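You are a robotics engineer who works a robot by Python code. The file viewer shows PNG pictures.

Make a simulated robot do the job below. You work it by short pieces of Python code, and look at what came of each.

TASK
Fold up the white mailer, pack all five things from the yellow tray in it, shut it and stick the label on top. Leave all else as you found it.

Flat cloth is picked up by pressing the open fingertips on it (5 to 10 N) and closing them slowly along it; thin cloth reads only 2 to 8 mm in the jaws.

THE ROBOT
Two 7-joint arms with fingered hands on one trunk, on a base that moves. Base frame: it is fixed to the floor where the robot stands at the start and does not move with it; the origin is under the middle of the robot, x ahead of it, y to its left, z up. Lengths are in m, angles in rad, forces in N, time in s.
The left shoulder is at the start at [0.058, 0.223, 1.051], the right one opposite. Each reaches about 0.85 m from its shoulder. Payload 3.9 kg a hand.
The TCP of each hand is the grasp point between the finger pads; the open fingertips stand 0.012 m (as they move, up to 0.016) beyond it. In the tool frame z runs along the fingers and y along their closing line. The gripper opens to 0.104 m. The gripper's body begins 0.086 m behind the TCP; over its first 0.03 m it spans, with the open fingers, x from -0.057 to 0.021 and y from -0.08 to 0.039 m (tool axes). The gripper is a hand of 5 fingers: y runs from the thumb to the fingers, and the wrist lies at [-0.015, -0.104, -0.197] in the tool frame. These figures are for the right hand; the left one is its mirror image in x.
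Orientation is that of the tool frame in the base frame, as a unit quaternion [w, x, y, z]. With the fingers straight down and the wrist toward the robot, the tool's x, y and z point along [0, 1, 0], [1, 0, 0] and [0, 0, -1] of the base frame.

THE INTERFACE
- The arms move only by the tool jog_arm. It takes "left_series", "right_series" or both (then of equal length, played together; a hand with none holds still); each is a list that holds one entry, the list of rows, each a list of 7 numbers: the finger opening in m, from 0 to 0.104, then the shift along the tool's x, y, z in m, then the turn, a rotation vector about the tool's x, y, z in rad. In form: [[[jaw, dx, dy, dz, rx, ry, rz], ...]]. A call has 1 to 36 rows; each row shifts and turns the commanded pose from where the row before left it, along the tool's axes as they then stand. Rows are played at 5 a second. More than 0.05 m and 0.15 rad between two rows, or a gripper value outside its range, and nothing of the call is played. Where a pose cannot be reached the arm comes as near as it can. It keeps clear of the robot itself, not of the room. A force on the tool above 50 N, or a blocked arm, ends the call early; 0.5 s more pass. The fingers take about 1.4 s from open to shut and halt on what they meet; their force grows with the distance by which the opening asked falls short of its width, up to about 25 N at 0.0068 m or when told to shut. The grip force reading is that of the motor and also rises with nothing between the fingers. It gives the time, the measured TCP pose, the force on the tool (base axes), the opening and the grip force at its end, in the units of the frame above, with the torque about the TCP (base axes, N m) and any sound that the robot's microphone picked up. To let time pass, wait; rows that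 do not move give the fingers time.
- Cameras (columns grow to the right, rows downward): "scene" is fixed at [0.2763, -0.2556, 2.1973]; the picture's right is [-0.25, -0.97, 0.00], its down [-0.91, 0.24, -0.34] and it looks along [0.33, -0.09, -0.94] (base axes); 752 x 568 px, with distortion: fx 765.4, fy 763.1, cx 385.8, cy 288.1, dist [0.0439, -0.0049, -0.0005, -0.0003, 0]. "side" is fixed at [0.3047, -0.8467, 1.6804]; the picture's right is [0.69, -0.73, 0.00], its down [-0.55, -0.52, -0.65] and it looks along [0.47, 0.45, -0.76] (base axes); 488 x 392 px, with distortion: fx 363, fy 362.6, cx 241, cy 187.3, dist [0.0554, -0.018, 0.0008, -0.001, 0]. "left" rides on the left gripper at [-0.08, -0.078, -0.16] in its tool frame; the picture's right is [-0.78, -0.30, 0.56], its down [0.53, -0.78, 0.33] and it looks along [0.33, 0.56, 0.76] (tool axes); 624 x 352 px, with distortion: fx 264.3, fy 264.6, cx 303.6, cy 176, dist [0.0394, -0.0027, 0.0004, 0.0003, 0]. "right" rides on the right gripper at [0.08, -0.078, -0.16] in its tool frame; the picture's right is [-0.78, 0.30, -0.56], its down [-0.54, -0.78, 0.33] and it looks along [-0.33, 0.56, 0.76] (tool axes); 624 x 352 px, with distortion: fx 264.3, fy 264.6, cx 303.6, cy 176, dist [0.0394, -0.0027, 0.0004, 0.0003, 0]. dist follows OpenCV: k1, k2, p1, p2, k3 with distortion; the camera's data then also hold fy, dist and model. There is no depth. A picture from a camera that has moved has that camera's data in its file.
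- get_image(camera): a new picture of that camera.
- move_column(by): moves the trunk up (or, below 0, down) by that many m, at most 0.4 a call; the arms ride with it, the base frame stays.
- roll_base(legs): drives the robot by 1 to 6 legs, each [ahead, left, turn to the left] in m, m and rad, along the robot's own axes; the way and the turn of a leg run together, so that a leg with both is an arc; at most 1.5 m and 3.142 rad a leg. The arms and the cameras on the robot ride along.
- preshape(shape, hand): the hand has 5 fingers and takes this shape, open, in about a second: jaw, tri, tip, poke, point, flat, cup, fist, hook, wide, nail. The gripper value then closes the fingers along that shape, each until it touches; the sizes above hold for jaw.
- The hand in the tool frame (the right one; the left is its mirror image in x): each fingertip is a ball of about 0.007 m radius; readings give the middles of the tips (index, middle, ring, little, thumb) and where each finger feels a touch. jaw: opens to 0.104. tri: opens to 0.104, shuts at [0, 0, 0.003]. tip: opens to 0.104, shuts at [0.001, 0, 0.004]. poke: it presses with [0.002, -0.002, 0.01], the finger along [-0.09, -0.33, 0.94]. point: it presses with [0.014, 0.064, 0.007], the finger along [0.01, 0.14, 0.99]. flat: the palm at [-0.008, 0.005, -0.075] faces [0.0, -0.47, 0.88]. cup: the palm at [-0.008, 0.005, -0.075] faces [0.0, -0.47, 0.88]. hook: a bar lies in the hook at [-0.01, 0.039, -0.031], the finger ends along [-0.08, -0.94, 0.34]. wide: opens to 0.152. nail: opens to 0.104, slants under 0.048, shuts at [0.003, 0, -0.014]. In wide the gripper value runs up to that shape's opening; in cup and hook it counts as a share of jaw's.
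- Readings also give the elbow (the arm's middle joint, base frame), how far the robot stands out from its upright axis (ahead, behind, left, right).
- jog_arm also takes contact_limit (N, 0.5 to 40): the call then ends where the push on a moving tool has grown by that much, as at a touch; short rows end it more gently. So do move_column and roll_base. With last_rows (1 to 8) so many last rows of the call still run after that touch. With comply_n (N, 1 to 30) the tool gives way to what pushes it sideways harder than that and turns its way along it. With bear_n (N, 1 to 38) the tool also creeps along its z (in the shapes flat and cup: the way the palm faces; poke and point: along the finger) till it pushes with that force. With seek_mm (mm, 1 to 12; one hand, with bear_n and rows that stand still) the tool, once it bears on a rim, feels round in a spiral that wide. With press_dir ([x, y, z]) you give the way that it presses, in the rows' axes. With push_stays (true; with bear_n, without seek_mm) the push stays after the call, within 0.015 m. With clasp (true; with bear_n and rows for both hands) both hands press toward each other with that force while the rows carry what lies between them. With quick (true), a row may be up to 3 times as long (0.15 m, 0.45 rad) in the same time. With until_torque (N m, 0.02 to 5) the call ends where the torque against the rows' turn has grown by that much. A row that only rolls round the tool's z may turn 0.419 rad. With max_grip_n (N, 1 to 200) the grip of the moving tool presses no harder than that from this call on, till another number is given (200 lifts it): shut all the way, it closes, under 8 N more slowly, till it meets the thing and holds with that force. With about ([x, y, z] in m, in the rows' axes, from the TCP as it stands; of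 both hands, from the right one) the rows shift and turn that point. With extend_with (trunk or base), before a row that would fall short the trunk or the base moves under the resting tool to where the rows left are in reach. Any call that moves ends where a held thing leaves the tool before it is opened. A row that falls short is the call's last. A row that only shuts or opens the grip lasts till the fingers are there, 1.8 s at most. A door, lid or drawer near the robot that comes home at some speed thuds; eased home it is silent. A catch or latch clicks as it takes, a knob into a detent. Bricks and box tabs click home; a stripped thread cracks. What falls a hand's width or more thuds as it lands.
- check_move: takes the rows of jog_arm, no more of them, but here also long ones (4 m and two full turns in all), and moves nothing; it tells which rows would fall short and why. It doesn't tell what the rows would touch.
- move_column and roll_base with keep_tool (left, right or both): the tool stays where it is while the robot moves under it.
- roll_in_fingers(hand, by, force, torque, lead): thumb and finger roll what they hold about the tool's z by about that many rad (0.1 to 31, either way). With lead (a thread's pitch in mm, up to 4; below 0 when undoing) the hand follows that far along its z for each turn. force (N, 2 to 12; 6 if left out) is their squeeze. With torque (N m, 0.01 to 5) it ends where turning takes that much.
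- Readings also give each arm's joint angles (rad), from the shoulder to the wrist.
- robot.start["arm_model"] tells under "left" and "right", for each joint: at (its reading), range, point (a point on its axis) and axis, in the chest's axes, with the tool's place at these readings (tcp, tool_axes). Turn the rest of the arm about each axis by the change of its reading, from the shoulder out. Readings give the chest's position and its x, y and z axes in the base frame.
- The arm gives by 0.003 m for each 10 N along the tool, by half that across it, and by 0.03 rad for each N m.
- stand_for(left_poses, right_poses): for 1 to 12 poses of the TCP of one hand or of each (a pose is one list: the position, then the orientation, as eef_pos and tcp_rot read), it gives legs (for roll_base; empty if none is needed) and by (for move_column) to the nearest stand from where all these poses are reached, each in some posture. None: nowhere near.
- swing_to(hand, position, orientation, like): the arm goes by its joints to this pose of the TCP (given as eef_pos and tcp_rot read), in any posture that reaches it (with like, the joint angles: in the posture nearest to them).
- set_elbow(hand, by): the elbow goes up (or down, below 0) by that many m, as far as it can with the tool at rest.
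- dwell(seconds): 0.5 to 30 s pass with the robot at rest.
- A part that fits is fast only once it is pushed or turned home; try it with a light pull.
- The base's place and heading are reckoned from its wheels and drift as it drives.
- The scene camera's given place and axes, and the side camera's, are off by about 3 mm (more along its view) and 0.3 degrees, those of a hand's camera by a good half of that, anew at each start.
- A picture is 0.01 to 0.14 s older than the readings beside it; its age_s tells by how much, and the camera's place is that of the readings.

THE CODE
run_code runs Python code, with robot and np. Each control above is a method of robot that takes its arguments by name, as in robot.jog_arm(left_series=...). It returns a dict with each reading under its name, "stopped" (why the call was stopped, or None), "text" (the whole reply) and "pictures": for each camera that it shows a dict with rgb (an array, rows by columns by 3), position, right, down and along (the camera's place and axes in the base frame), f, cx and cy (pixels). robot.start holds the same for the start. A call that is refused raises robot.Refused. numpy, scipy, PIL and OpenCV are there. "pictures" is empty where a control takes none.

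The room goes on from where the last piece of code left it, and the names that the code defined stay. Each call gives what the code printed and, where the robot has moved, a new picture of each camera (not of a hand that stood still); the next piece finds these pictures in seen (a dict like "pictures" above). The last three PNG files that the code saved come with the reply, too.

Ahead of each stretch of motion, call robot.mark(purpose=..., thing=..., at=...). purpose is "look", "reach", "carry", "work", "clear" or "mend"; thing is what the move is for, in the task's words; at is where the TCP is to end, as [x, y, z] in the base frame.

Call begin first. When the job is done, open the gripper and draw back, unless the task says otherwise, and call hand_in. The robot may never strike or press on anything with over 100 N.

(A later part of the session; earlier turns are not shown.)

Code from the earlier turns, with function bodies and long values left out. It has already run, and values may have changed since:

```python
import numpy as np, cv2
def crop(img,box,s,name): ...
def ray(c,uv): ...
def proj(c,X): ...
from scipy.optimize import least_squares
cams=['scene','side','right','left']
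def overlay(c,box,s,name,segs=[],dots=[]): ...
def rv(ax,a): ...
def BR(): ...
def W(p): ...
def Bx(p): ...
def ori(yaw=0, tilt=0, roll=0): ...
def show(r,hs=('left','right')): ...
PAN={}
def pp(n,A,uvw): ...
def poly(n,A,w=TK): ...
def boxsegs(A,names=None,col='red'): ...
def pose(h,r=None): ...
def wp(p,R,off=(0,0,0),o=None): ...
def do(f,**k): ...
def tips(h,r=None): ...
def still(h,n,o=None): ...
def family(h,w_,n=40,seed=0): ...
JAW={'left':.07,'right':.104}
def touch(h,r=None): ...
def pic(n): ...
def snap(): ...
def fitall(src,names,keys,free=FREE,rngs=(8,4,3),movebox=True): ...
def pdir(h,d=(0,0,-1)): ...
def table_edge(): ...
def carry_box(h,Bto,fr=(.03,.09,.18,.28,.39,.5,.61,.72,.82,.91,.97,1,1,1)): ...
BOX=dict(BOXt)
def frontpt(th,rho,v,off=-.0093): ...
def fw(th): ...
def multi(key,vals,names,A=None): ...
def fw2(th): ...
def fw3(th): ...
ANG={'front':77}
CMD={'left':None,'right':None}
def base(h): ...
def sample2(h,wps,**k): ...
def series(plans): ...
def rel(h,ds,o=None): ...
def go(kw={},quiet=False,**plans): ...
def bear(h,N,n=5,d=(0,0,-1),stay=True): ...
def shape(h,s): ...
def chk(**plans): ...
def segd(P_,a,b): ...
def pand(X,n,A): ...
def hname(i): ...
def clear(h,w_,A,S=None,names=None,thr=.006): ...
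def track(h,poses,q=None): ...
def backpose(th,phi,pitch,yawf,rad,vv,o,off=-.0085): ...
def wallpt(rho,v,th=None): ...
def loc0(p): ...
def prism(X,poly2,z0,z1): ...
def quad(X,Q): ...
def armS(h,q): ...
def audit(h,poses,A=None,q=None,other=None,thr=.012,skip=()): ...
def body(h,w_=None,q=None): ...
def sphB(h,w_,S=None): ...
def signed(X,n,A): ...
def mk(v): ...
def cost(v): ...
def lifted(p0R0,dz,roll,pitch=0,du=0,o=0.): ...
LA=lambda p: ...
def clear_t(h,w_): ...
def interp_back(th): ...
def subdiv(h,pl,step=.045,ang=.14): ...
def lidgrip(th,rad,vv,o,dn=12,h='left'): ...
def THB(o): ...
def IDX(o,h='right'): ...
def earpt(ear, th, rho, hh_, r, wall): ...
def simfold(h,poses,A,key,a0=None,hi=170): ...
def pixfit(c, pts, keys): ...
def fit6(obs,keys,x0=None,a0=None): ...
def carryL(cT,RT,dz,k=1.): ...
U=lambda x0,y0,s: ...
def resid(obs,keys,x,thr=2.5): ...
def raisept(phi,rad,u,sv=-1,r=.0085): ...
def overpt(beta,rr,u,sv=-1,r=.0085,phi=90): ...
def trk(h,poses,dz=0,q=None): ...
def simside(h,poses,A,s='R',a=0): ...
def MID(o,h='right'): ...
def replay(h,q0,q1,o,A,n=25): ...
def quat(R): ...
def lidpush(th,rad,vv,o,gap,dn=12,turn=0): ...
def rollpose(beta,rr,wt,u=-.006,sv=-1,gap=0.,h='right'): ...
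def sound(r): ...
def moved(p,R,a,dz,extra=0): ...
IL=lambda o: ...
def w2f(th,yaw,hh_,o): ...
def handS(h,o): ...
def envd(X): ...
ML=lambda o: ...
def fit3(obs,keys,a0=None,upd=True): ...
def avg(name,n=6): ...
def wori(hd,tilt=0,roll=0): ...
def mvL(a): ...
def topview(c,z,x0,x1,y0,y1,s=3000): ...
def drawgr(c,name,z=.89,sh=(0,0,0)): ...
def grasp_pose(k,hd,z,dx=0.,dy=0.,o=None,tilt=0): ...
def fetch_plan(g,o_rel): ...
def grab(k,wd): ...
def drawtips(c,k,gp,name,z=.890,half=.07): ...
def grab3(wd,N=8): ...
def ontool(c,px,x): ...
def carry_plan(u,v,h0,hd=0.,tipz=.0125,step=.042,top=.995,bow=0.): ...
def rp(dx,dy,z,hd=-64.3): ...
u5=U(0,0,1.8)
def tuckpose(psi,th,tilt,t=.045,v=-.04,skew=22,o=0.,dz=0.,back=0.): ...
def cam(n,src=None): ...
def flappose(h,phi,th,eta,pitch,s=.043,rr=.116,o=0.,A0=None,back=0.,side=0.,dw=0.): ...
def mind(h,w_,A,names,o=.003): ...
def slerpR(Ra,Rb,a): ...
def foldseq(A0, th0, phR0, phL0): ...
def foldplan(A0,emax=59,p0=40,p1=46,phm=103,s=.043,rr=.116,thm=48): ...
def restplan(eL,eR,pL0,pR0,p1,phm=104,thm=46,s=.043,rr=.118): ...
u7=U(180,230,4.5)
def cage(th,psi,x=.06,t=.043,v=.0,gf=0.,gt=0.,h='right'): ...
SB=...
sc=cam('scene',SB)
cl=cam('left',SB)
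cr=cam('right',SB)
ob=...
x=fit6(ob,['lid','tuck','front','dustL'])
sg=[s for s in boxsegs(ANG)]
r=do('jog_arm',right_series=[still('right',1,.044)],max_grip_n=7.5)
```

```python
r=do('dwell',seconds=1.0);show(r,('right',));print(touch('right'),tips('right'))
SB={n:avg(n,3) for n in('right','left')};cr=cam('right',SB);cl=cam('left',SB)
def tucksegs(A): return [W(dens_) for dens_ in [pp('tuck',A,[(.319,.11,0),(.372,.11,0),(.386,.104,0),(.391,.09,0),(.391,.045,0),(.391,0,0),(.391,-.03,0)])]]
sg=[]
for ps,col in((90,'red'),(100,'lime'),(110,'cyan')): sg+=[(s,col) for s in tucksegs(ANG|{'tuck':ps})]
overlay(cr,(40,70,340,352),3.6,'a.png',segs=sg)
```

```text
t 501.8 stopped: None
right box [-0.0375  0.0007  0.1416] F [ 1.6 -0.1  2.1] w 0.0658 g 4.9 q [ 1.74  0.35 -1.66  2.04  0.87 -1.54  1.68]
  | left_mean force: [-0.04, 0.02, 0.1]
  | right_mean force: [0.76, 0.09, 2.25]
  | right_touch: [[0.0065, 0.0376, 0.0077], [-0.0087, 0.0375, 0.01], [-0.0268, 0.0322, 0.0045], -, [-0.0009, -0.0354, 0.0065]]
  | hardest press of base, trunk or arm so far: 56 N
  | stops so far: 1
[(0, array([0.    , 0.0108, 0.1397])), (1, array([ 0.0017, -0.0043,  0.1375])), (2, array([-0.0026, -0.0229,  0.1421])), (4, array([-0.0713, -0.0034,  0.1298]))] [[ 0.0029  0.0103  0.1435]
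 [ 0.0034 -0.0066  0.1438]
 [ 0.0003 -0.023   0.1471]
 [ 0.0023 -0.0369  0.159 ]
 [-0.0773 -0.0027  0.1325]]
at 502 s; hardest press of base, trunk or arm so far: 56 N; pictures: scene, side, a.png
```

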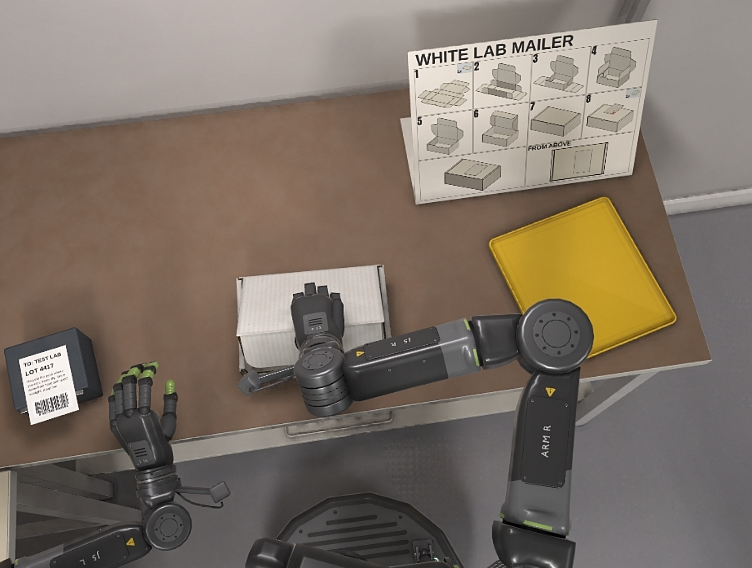

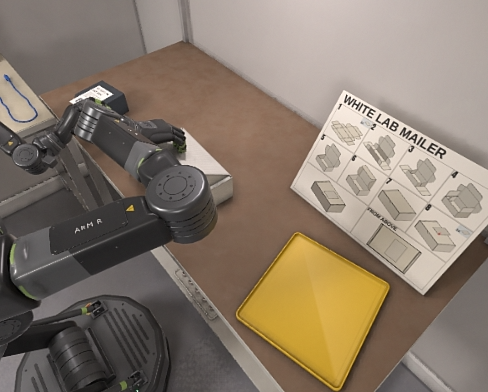

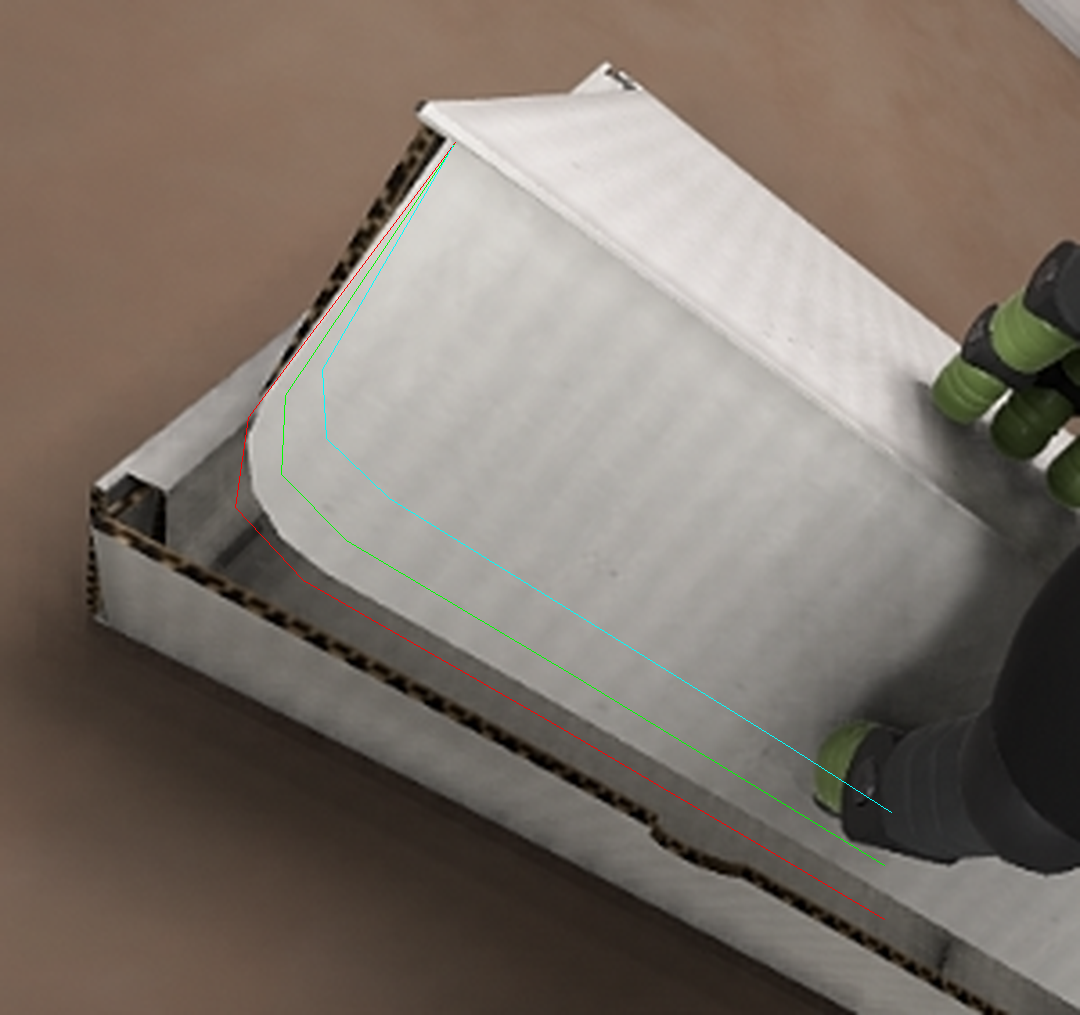

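```python
for o in(.036,.028,.020):
    r=do('jog_arm',right_series=[still('right',1,o)],max_grip_n=9);JAW['right']=o;T=tips('right')
    dist=np.linalg.norm(((T[0]+T[1])/2-T[4])[[0,2]]);print(o,r['right_gripper_width'],r['right_gripper_force'],round(dist,4),T[4],np.round(np.array(r['right_contact_force'])@BR(),1))
    if dist<.0735: break
SB={n:avg(n,3) for n in('right','left')};cr=cam('right',SB);cl=cam('left',SB)
overlay(cr,(40,70,340,352),3.6,'a.png',segs=sg);print(touch('right'))
```

```text
0.036 0.0658 4.6 0.0811 [-0.0773 -0.0027  0.1325] [-0.  -0.4  2.3]
0.028 0.0658 5.1 0.0811 [-0.0773 -0.0027  0.1325] [ 0.8 -0.3  2.6]
0.02 0.0658 4.8 0.0811 [-0.0773 -0.0027  0.1325] [0.2 0.1 2.6]
[(0, array([-0.0008,  0.0103,  0.1388])), (1, array([ 0.0024, -0.0044,  0.1378])), (4, array([-0.0718, -0.0034,  0.129 ]))]
at 503 s; hardest press of base, trunk or arm so far: 56 N; pictures: scene, side, a.png
```

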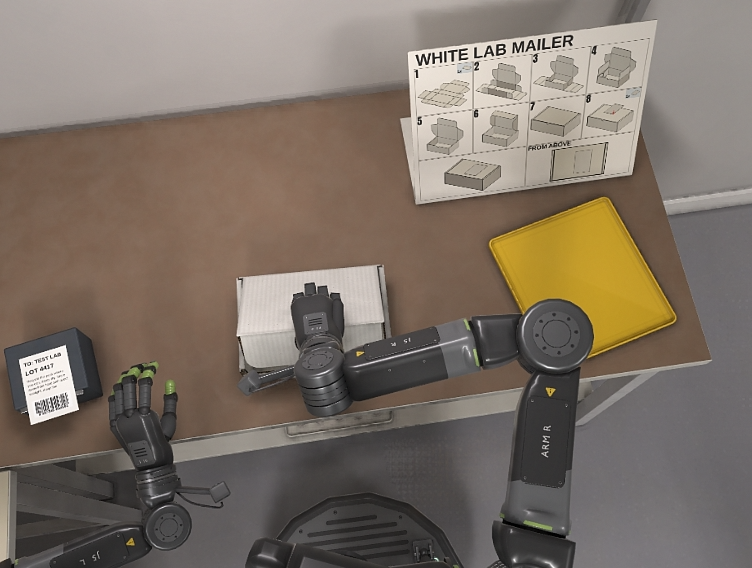

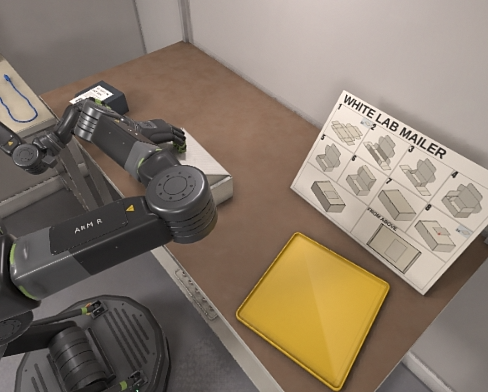

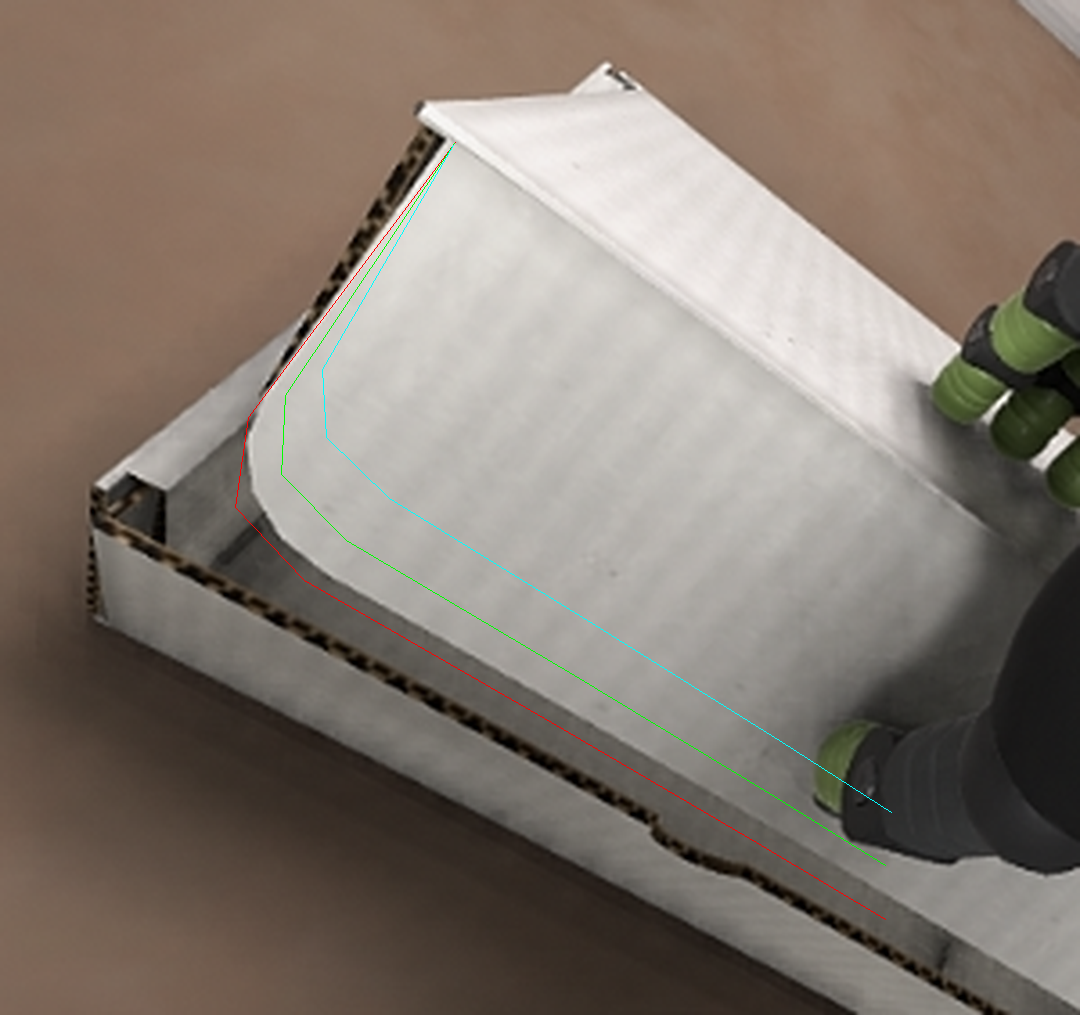

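```python
p,R=pose('right');CMD['right']=None
pl=[(p+BR()@[d,0,-z],rv([0,0,1],np.radians(a))@R,.02) for d,z,a in((.003,0,-.5),(.006,.0005,-1.2),(.009,.001,-2),(.012,.001,-2.5),(.012,.001,-2.5),(.012,.001,-2.5))]
robot.mark(purpose='work',thing='tuck flap of the mailer lid',at=list(map(float,pl[-1][0])))
r=go({},right=pl);T=tips('right');print(np.linalg.norm(((T[0]+T[1])/2-T[4])[[0,2]]),touch('right'))
SB={n:avg(n,3) for n in cams};cr=cam('right',SB);cl=cam('left',SB)
overlay(cr,(40,70,340,352),3.6,'a.png',segs=sg);crop(cl['rgb'],(450,80,624,352),3,'c.png');crop(SB['scene']['rgb'],(180,230,420,430),4.5,'b.png')
```

```text
right miss mm [-1.8 -0.5  1. ] deg 0.1
t 504.2 stopped: None
left box [-0.0929  0.2423  0.1242] F [-0.3 -1.3  0.2] w 0.0384 g 0.0 q [ 0.51  1.22 -1.39  2.38 -1.19 -1.46  2.27]
right box [-0.0273  0.0003  0.1416] F [-2.4 -0.2  4.3] w 0.0608 g 5.5 q [ 1.73  0.33 -1.66  1.99  0.87 -1.56  1.68]
  | left_mean force: [0.03, -0.12, 0.07]
  | right_mean force: [-2.2, 0.19, 3.82]
  | right_touch: [[0.0058, 0.0335, 0.0084], [-0.0073, 0.0365, 0.0111], [-0.0272, 0.0289, 0.0049], -, [-0.0016, -0.0344, 0.006]]
  | right joints allow a turn about the tool's z of: [1.571, -4.189]
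  | hardest press of base, trunk or arm so far: 56 N
  | stops so far: 1
0.0757691559960666 [(0, array([0.0068, 0.0078, 0.1383])), (1, array([ 0.0108, -0.0052,  0.1362])), (2, array([ 0.0033, -0.0254,  0.1412])), (4, array([-0.0603, -0.003 ,  0.1305]))]
at 504 s; hardest press of base, trunk or arm so far: 56 N; pictures: scene, right, side, a.png, c.png, b.png
```

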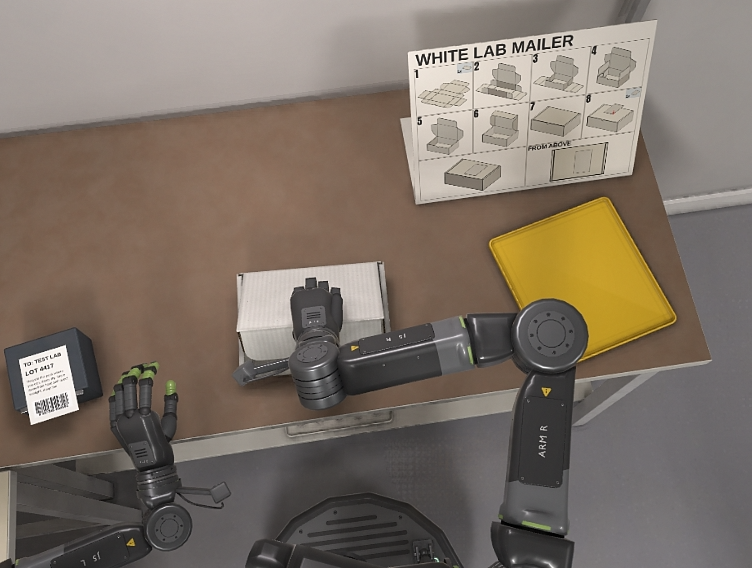

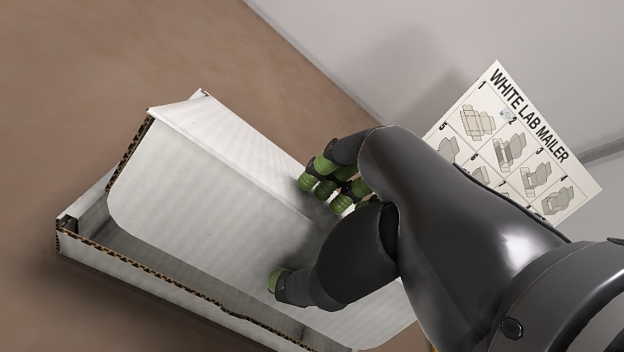

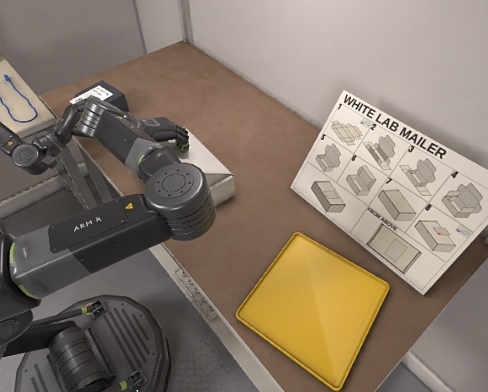

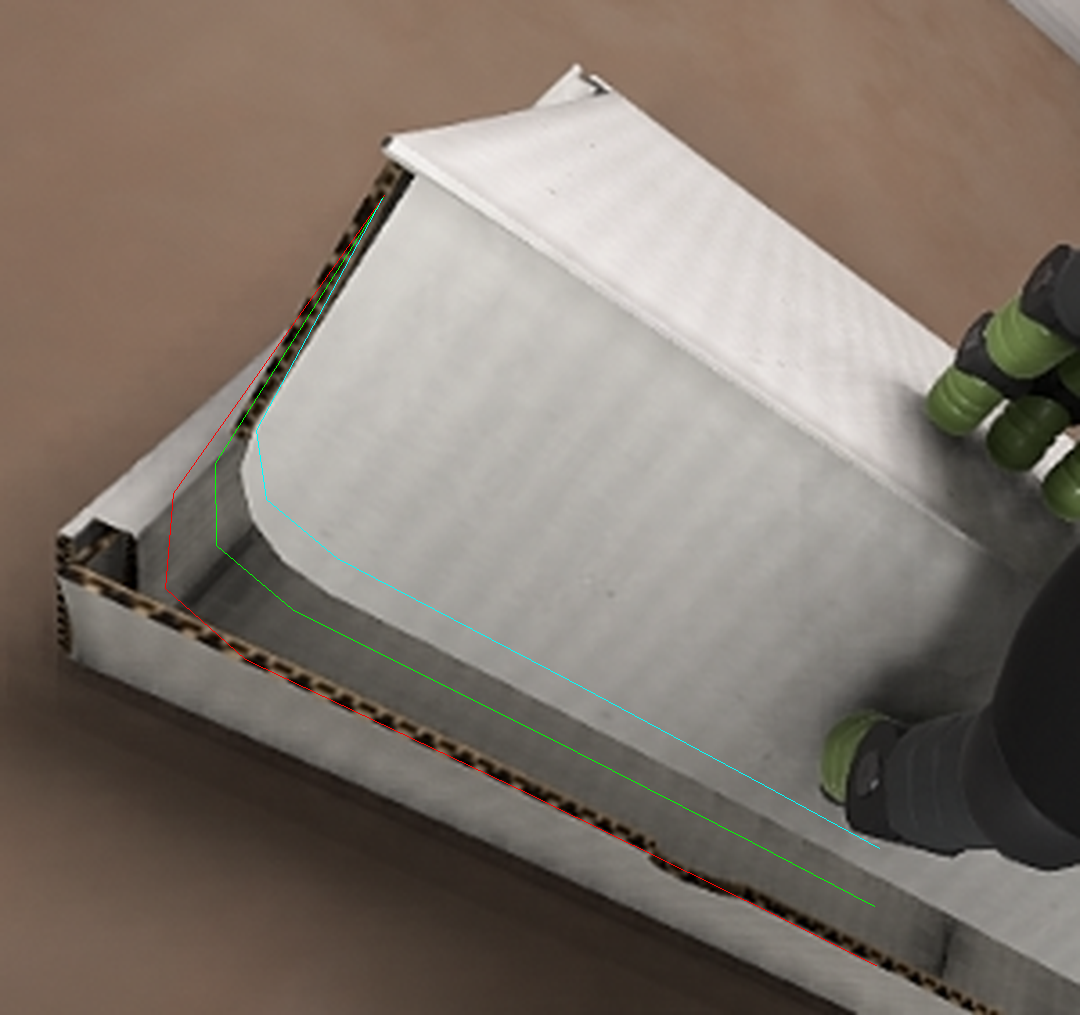

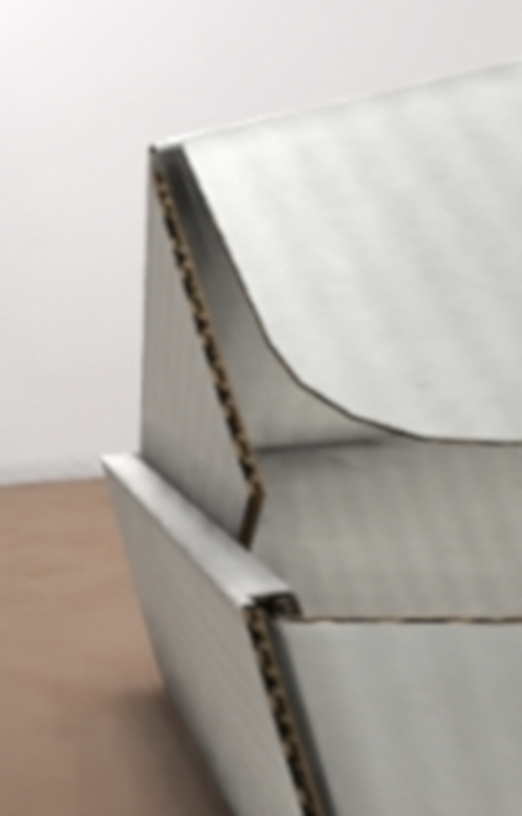

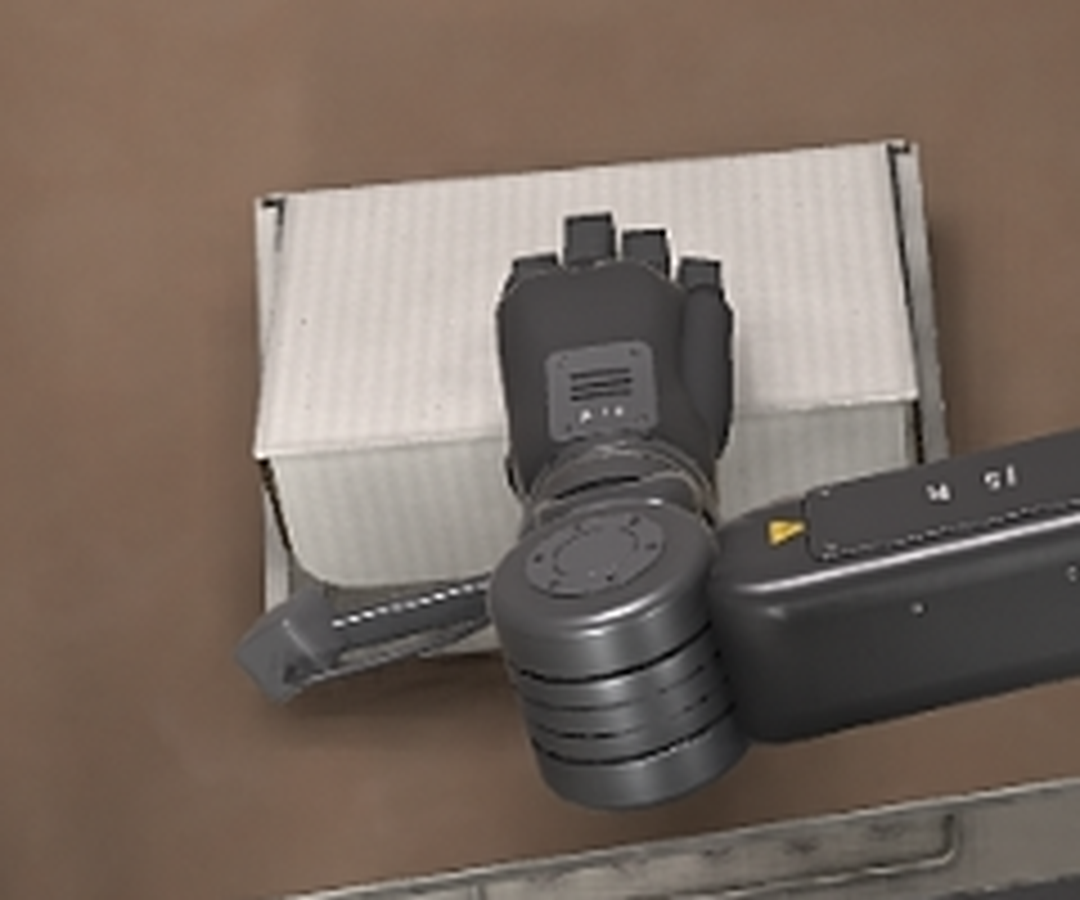

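```python
def fitL(pts,lines,keys,upd=True):
    a0=np.array([ANG[k] for k in keys],float)
    def f(x):
        A=dict(ANG);A.update(zip(keys,x[4:]));R=rv([0,0,1],x[2]);c0=np.r_[x[:2],BOX['c'][2]];o=[]
        P_=lambda n,q:c0+R@(pp(n,A,q)+[0,0,x[3]*(n!='base')])
        for c,n,q,px in pts: o+=list(proj(c,[P_(n,q)])[0]-px)
        for c,n,qa,qb,pxs in lines:
            a,b=P_(n,qa),P_(n,qb)
            for px in pxs:
                oo,d=ray(c,px);nn=np.cross(b-a,a-oo);nn/=np.linalg.norm(nn);o.append(nn@d*c.get('f',264))
        return np.r_[o,(x[4:]-a0)/60,x[3]/.004]
    s=least_squares(f,np.r_[BOX['c'][:2],BOX['yaw'],0,a0],loss='soft_l1',x_scale=[.001,.001,.005,.001]+[1]*len(keys))
    print('shift',np.round(Bx(np.r_[s.x[:2],BOX['c'][2]]),4),'yaw %.1f dz %.4f'%(np.degrees(s.x[2]),s.x[3]),dict(zip(keys,np.round(s.x[4:],1).tolist())),np.round(s.fun,1))
    if upd: BOX['c']=np.r_[s.x[:2],BOX['c'][2]];BOX['yaw']=s.x[2];ANG.update(zip(keys,s.x[4:]))
    return s.x
ua_=U(40,70,3.6);uc_=U(450,80,3);sc=cam('scene',SB)
pts=[(cr,'lid',(.319,.115,0),ua_(388,141)),(cl,'lid',(.319,.115,0),uc_(152,148)),(cr,'outL',(.083,.204,0),ua_(577,66)),(cr,'outL',(-.083,.204,0),ua_(60,538)),(cr,'base',(-.083,.1285,0),ua_(66,655)),(cl,'outL',(.083,.204,0),uc_(101,456)),(cl,'outL',(-.083,.204,0),uc_(246,605)),
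(sc,'lid',(.319,.115,0),u7(255,455)),(sc,'lid',(.319,-.115,0),u7(920,397)),(sc,'outL',(.083,.204,0),u7(254,197)),(sc,'outR',(.083,-.204,0),u7(917,143))]
lines=[(cr,'tuck',(.391,.09,0),(.391,-.09,0),[ua_(*q) for q in[(335,595),(570,722),(800,838),(1000,955)]]),(cr,'front',(-.1595,.1,.0015),(-.1595,-.1,.0015),[ua_(*q) for q in[(150,610),(400,729),(600,826),(900,970)]]),
(cl,'tuck',(.391,.09,.0015),(.391,-.09,.0015),[uc_(430,439),uc_(510,443)]),(cl,'front',(-.1595,.1,.0015),(-.1595,-.1,.0015),[uc_(330,620),uc_(500,619)]),(sc,'tuck',(.391,.09,0),(.391,-.09,0),[u7(360,587),u7(470,578)])]
x=fitL(pts,lines,['lid','tuck','front'])
Hh=pp('lid',ANG,(.16,0,.0015));tip=pp('tuck',ANG,(.391,0,0));fw_=pp('front',ANG,(-.1595,0,.003))
print(Hh,tip,fw_,'radius tip %.4f wall %.4f'%(np.linalg.norm(tip-Hh),np.linalg.norm(fw_-Hh)),'angle to wall top %.1f'%np.degrees(np.arcsin((tip-Hh)[2]/np.linalg.norm(tip-Hh))));print(tips('right'))
```

```text
shift [ 0.0076 -0.002   0.    ] yaw -9.6 dz 0.0007 {'lid': 57.6, 'tuck': 96.6, 'front': 87.5} [ 4.9  1.3 -1.6  0.3  0.6  1.4  1.   0.9 -3.2  1.5 -0.1 -0.7 -2.2 -1.  -0.9 -2.  -1.7 -1.3  0.1  0.4 -0.5  0.7  1.2 -0.1  0.6 -1.3  0.1 -0.2 -0.4  0.4  1.7
 -0.3  0.1  0.5 -0.3 -0.4  0.   0.2 -0.   0.2]
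[0.0855 0.     0.0785] [-0.0807  0.      0.1047] [-0.0849  0.      0.078 ] radius tip 0.1682 wall 0.1704 angle to wall top 9.0
[[ 0.0018  0.0098  0.1429]
 [ 0.0022 -0.0072  0.1425]
 [-0.0007 -0.0231  0.1466]
 [-0.0006 -0.0386  0.1596]
 [-0.0731 -0.0005  0.133 ]]
at 504 s; hardest press of base, trunk or arm so far: 56 N; pictures: none, as the robot has not moved
```

```python
p,R=base('right');Hw=W(Hh+[0,0,.001]);ax=BR()@[0,-1,0]
def lidrot(a,du,p=p,R=R,o=.02):
    Q=rv(ax,np.radians(a));return (Hw+Q@(p-Hw)+BR()@[du,0,0],Q@R,o)
pl=[lidrot(a,.002+a*.0005) for a in(1,3,5,7,9,11,13,14)];print(np.round([Bx(x[0]) for x in pl],4))
if chk(right=pl):
    robot.mark(purpose='work',thing='lid of the mailer',at=list(map(float,pl[-1][0])))
    r=go({'contact_limit':5},right=pl);T=tips('right');print(T,touch('right'),sound(r))
    SB={n:avg(n,3) for n in cams};cr=cam('right',SB);cl=cam('left',SB)
    crop(cr['rgb'],(40,70,340,352),3.6,'a.png');crop(cl['rgb'],(450,80,624,352),3,'c.png')
```

```text
[[-0.0317  0.0028  0.1385]
 [-0.0326  0.0028  0.1343]
 [-0.0335  0.0028  0.13  ]
 [-0.0342  0.0028  0.1257]
 [-0.0347  0.0028  0.1213]
 [-0.0351  0.0028  0.1169]
 [-0.0353  0.0028  0.1124]
 [-0.0354  0.0028  0.1101]]
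every row is in reach
right miss mm [-2.2 -1.4  3.7] deg 0.1
t 506.4 stopped: None
left box [-0.1     0.2443  0.1243] F [-0.  -0.3  0.5] w 0.0384 g 0.0 q [ 0.51  1.22 -1.39  2.38 -1.19 -1.46  2.27]
right box [-0.0376  0.0013  0.1138] F [-2.3  0.5  3.3] w 0.0573 g 4.8 q [ 1.68  0.29 -1.83  2.1   0.51 -1.65  1.88]
  | right_touch: [[0.0058, 0.032, 0.0076], [-0.0087, 0.0338, 0.0113], -, -, [0.0006, -0.0323, 0.006]]
  | right joints allow a turn about the tool's z of: [1.222, -1.396]
  | hardest press of base, trunk or arm so far: 56 N
  | stops so far: 1
[[-0.003   0.0087  0.124 ]
 [-0.003  -0.0079  0.124 ]
 [-0.007  -0.024   0.1264]
 [-0.0102 -0.0392  0.1375]
 [-0.07   -0.0004  0.0971]] [(0, array([-0.0054,  0.0087,  0.1191])), (1, array([-0.0017, -0.0057,  0.1166])), (4, array([-0.065 ,  0.0004,  0.0957]))] []
at 506 s; hardest press of base, trunk or arm so far: 56 N; pictures: scene, right, side, a.png, c.png
```

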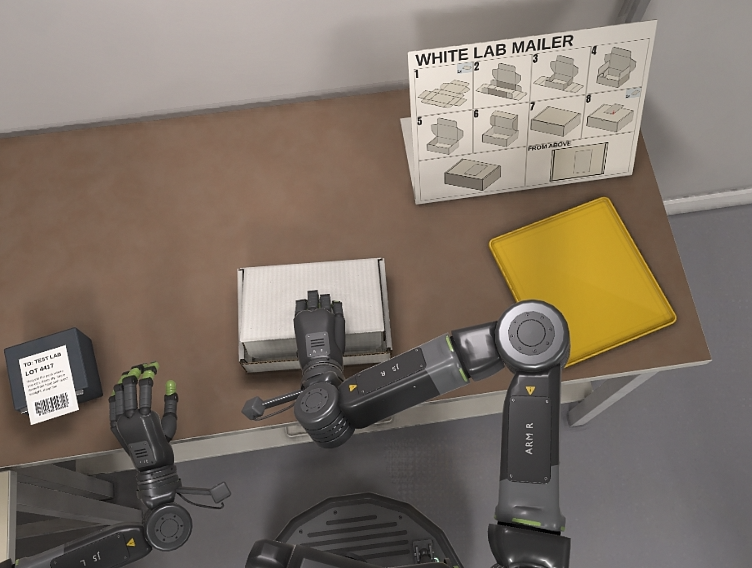

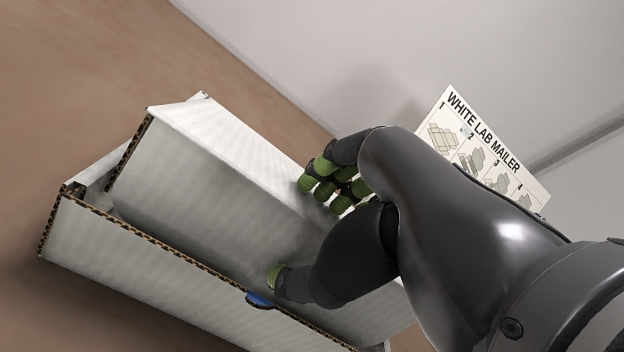

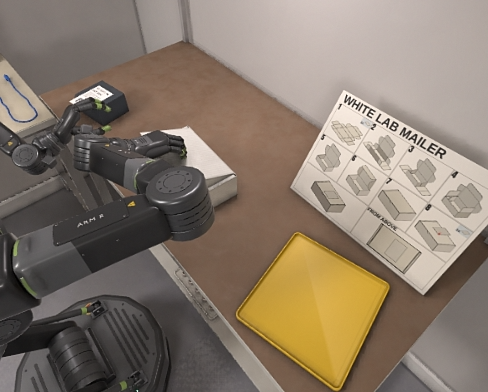

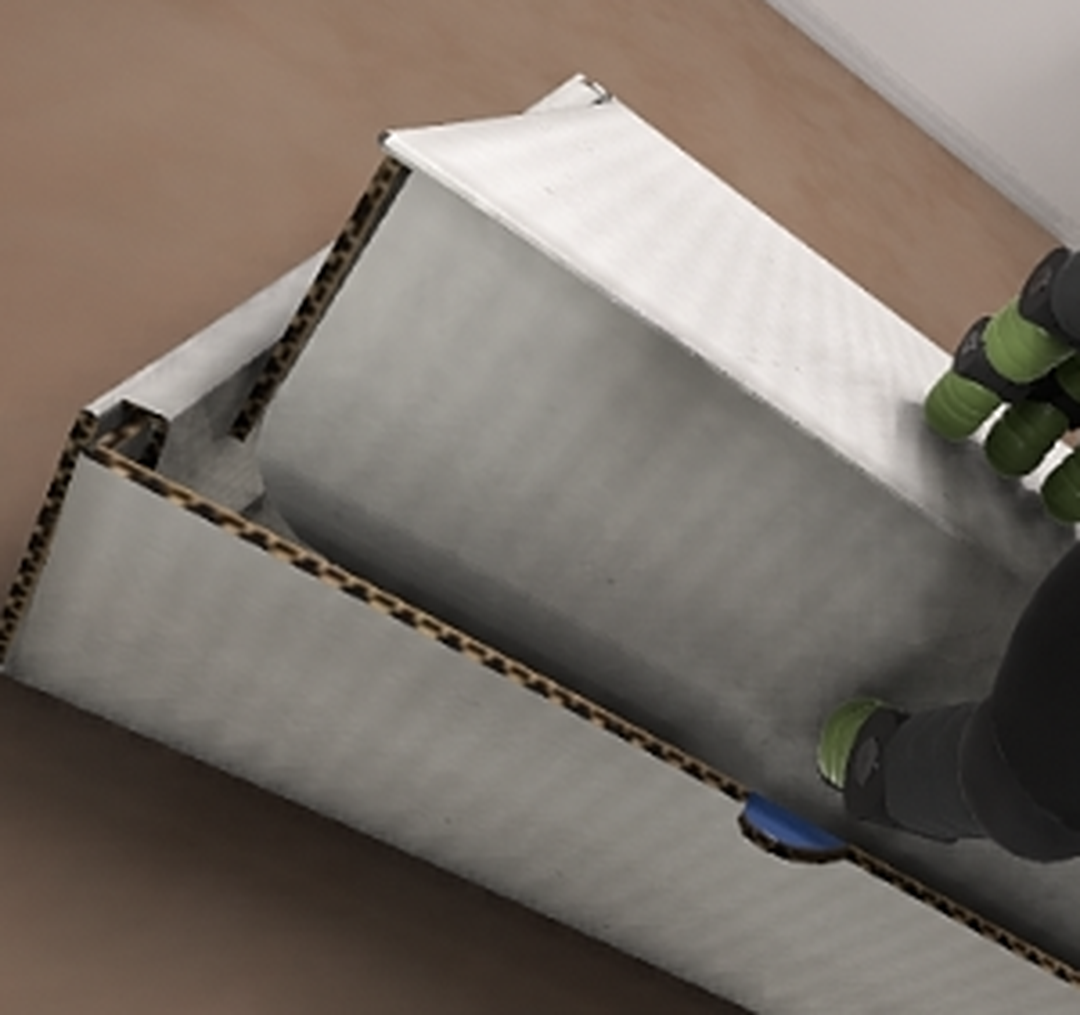

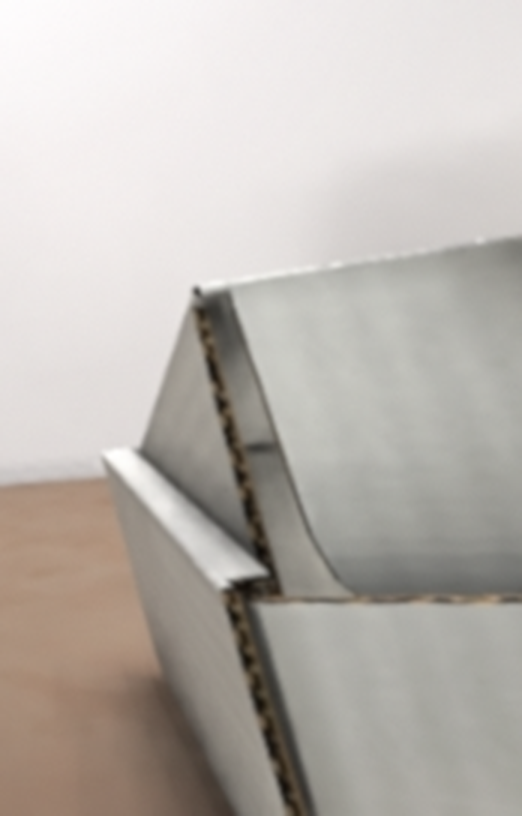

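```python
BOX['c']=W([.0065,0,0])
p,R=base('right');Hw=W(Hh+[0,0,.001]);T=tips('right');f0=(T[0]+T[1])/2;f0[1]=T[1][1];print(f0)
w1=lidrot(1.8,0,p,R);w2=lidrot(3.6,0,p,R)
Hb=Hh+[0,0,.001];d0=f0-Hb;rad=np.hypot(d0[0],d0[2]);a0=np.degrees(np.arctan2(d0[2],-d0[0]));print(rad,a0)
def fing(a,tilt,o,rad=rad,hd=1.5): 
    f=Hb+[-rad*np.cos(np.radians(a)),f0[1],rad*np.sin(np.radians(a))];return wp(f,ori(hd,tilt),(-.011,o/2+.007,.0045),o)
aF=np.degrees(np.arcsin(.0093/.107))
pl=[w1,w2,fing(a0-4.5,22,.066,.1045),fing(a0-6,18,.076,.105),fing(a0-8,14,.087,.106),fing(a0-11,11,.097,.107),fing(a0-14,8,.1,.107),fing(aF+4.5,6,.1,.107),fing(aF+2,5,.1,.107),fing(aF,4,.1,.107),fing(aF-.8,4,.1,.107),fing(aF-.8,4,.1,.107)]
for w_ in pl[2:]: print(np.round(Bx(w_[0]+w_[1]@THB(w_[2])),3),np.round(Bx(w_[0]+w_[1]@MID(w_[2])),3),clear('right',w_,ANG,names=['front']))
if chk(right=pl):
    robot.mark(purpose='work',thing='lid of the mailer',at=list(map(float,pl[-1][0])))
    r=go({'max_grip_n':25},right=pl);T=tips('right');print(T,touch('right'),sound(r))
    SB={n:avg(n,3) for n in cams};cr=cam('right',SB);cl=cam('left',SB)
    crop(cr['rgb'],(0,0,400,352),2.7,'a.png');crop(cl['rgb'],(450,80,624,352),3,'c.png')
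```

```text
[-0.0095 -0.0079  0.124 ]
0.10491536883065058 25.12810044902663
[-0.088  0.001  0.089] [-0.013 -0.008  0.117] ['front:thumb0 1']
[-0.1    0.001  0.088] [-0.014 -0.008  0.114] []
[-0.115  0.     0.089] [-0.016 -0.008  0.111] []
[-0.128  0.     0.087] [-0.018 -0.008  0.106] []
[-0.133  0.     0.087] [-0.02  -0.008  0.101] []
[-0.134  0.     0.088] [-0.02  -0.008  0.098] []
[-0.135  0.     0.085] [-0.021 -0.008  0.093] []
[-0.135  0.     0.083] [-0.021 -0.008  0.089] []
[-0.135  0.     0.082] [-0.021 -0.008  0.088] []
[-0.135  0.     0.082] [-0.021 -0.008  0.088] []
every row is in reach
right miss mm [-0.8 -1.3  3.7] deg 0.1
t 509.3 stopped: None
left box [-0.1056  0.2447  0.125 ] F [ 0.  -0.1  0.6] w 0.0384 g 0.2 q [ 0.51  1.22 -1.39  2.38 -1.19 -1.46  2.27]
right box [-0.0795  0.0002  0.0915] F [0.9 0.6 3.2] w 0.0967 g 0.1 q [ 1.63  0.31 -1.7   2.06  0.84 -1.6   1.78]
  | right_touch: [[0.0066, 0.0549, 0.0102], [-0.0092, 0.0619, 0.0098], -, -, -]
  | right joints allow a turn about the tool's z of: [1.396, -4.363]
  | hardest press of base, trunk or arm so far: 56 N
  | stops so far: 1
[[-0.0235  0.0071  0.0907]
 [-0.0199 -0.0089  0.0927]
 [-0.0214 -0.0262  0.0955]
 [-0.0237 -0.0412  0.1139]
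 [-0.1365 -0.0016  0.0856]] [(0, array([-0.0242,  0.0082,  0.0852])), (1, array([-0.0168, -0.0074,  0.0861]))] []
at 509 s; hardest press of base, trunk or arm so far: 56 N; pictures: scene, right, side, a.png, c.png
```

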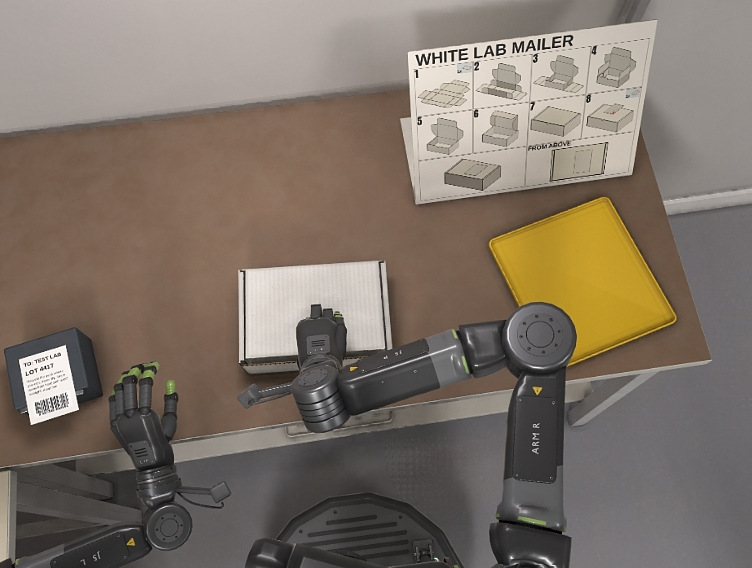

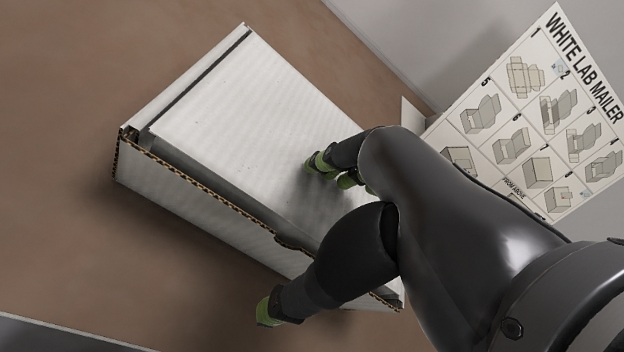

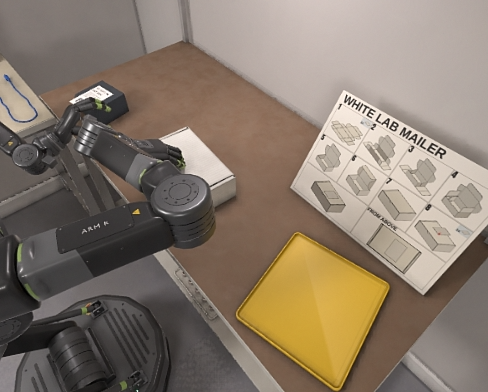

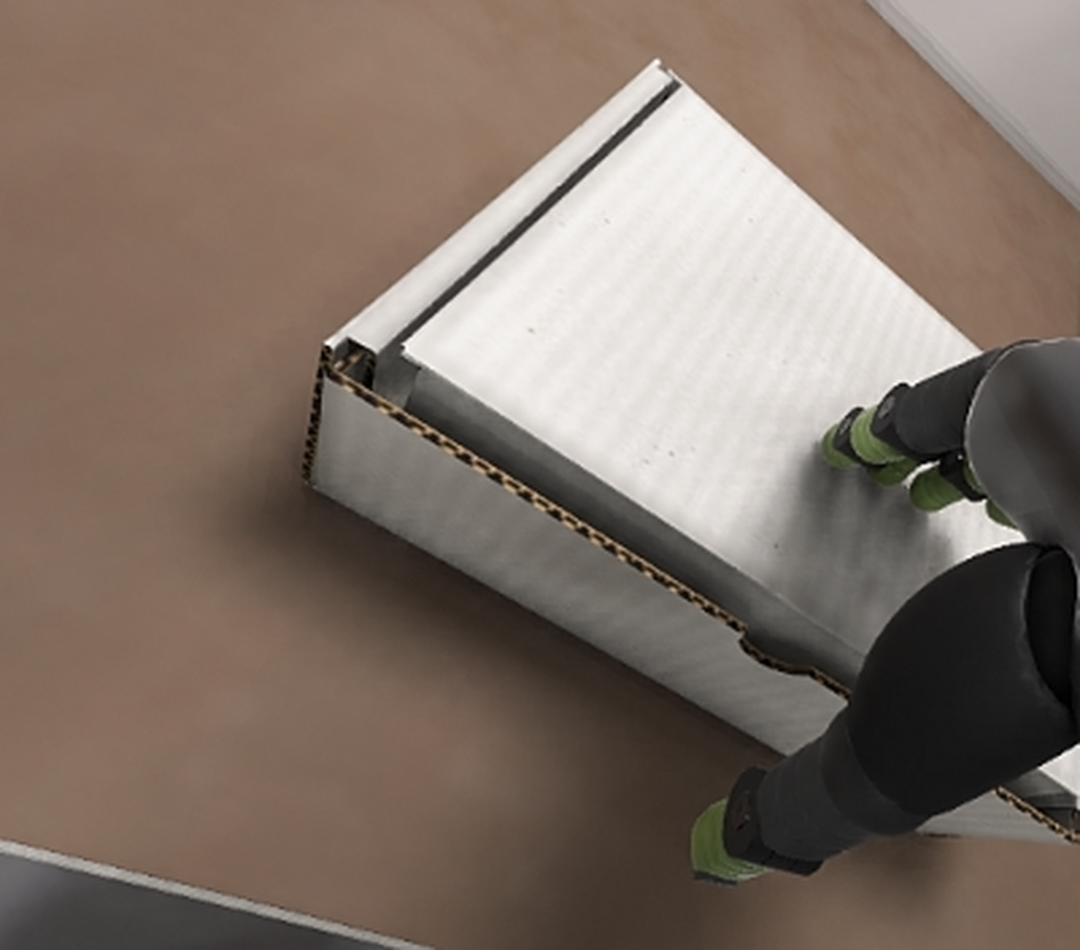

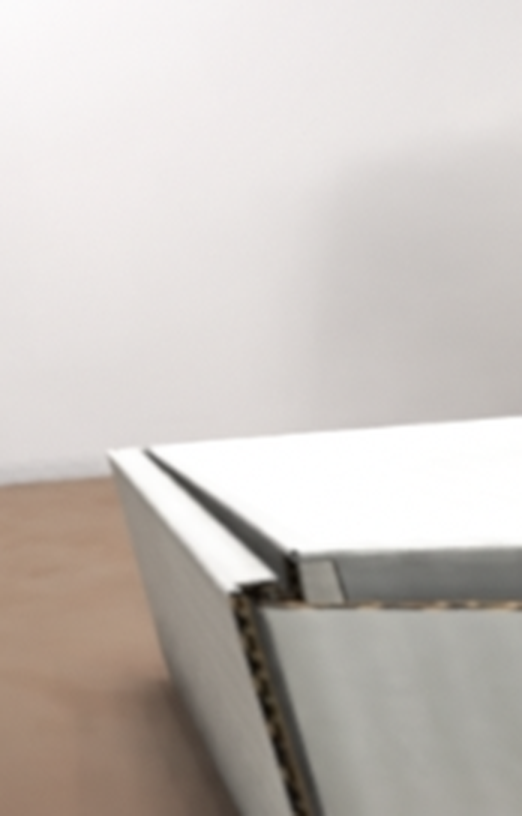

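```python
robot.mark(purpose='work',thing='lid of the mailer',at=list(map(float,pose('right')[0]-[0,0,.007])))
r=do('jog_arm',right_series=[still('right',8)],bear_n=9,press_dir=pdir('right'));CMD['right']=None;show(r,('right',));print(touch('right'),sound(r))
SB={n:avg(n,3) for n in cams};cr=cam('right',SB);cl=cam('left',SB)
crop(cr['rgb'],(0,0,400,352),2.7,'a.png');crop(cl['rgb'],(450,180,624,352),5,'c.png')
```

```text
t 511.5 stopped: None
right box [-0.0808  0.001   0.0854] F [-1.8 -1.4  9.1] w 0.0958 g 0.1 q [ 1.62  0.31 -1.71  2.06  0.81 -1.6   1.8 ]
  | left_mean force: [0.11, -0.03, -0.02]
  | right_mean force: [-0.14, -0.26, 5.63]
  | right_touch: [-, [-0.0088, 0.0597, 0.0121], -, -, -]
  | right joints allow a turn about the tool's z of: [1.396, -4.363]
  | hardest press of base, trunk or arm so far: 56 N
  | stops so far: 1
[(1, array([-0.0201, -0.0063,  0.0783]))] []
at 511 s; hardest press of base, trunk or arm so far: 56 N; pictures: scene, right, side, a.png, c.png
```

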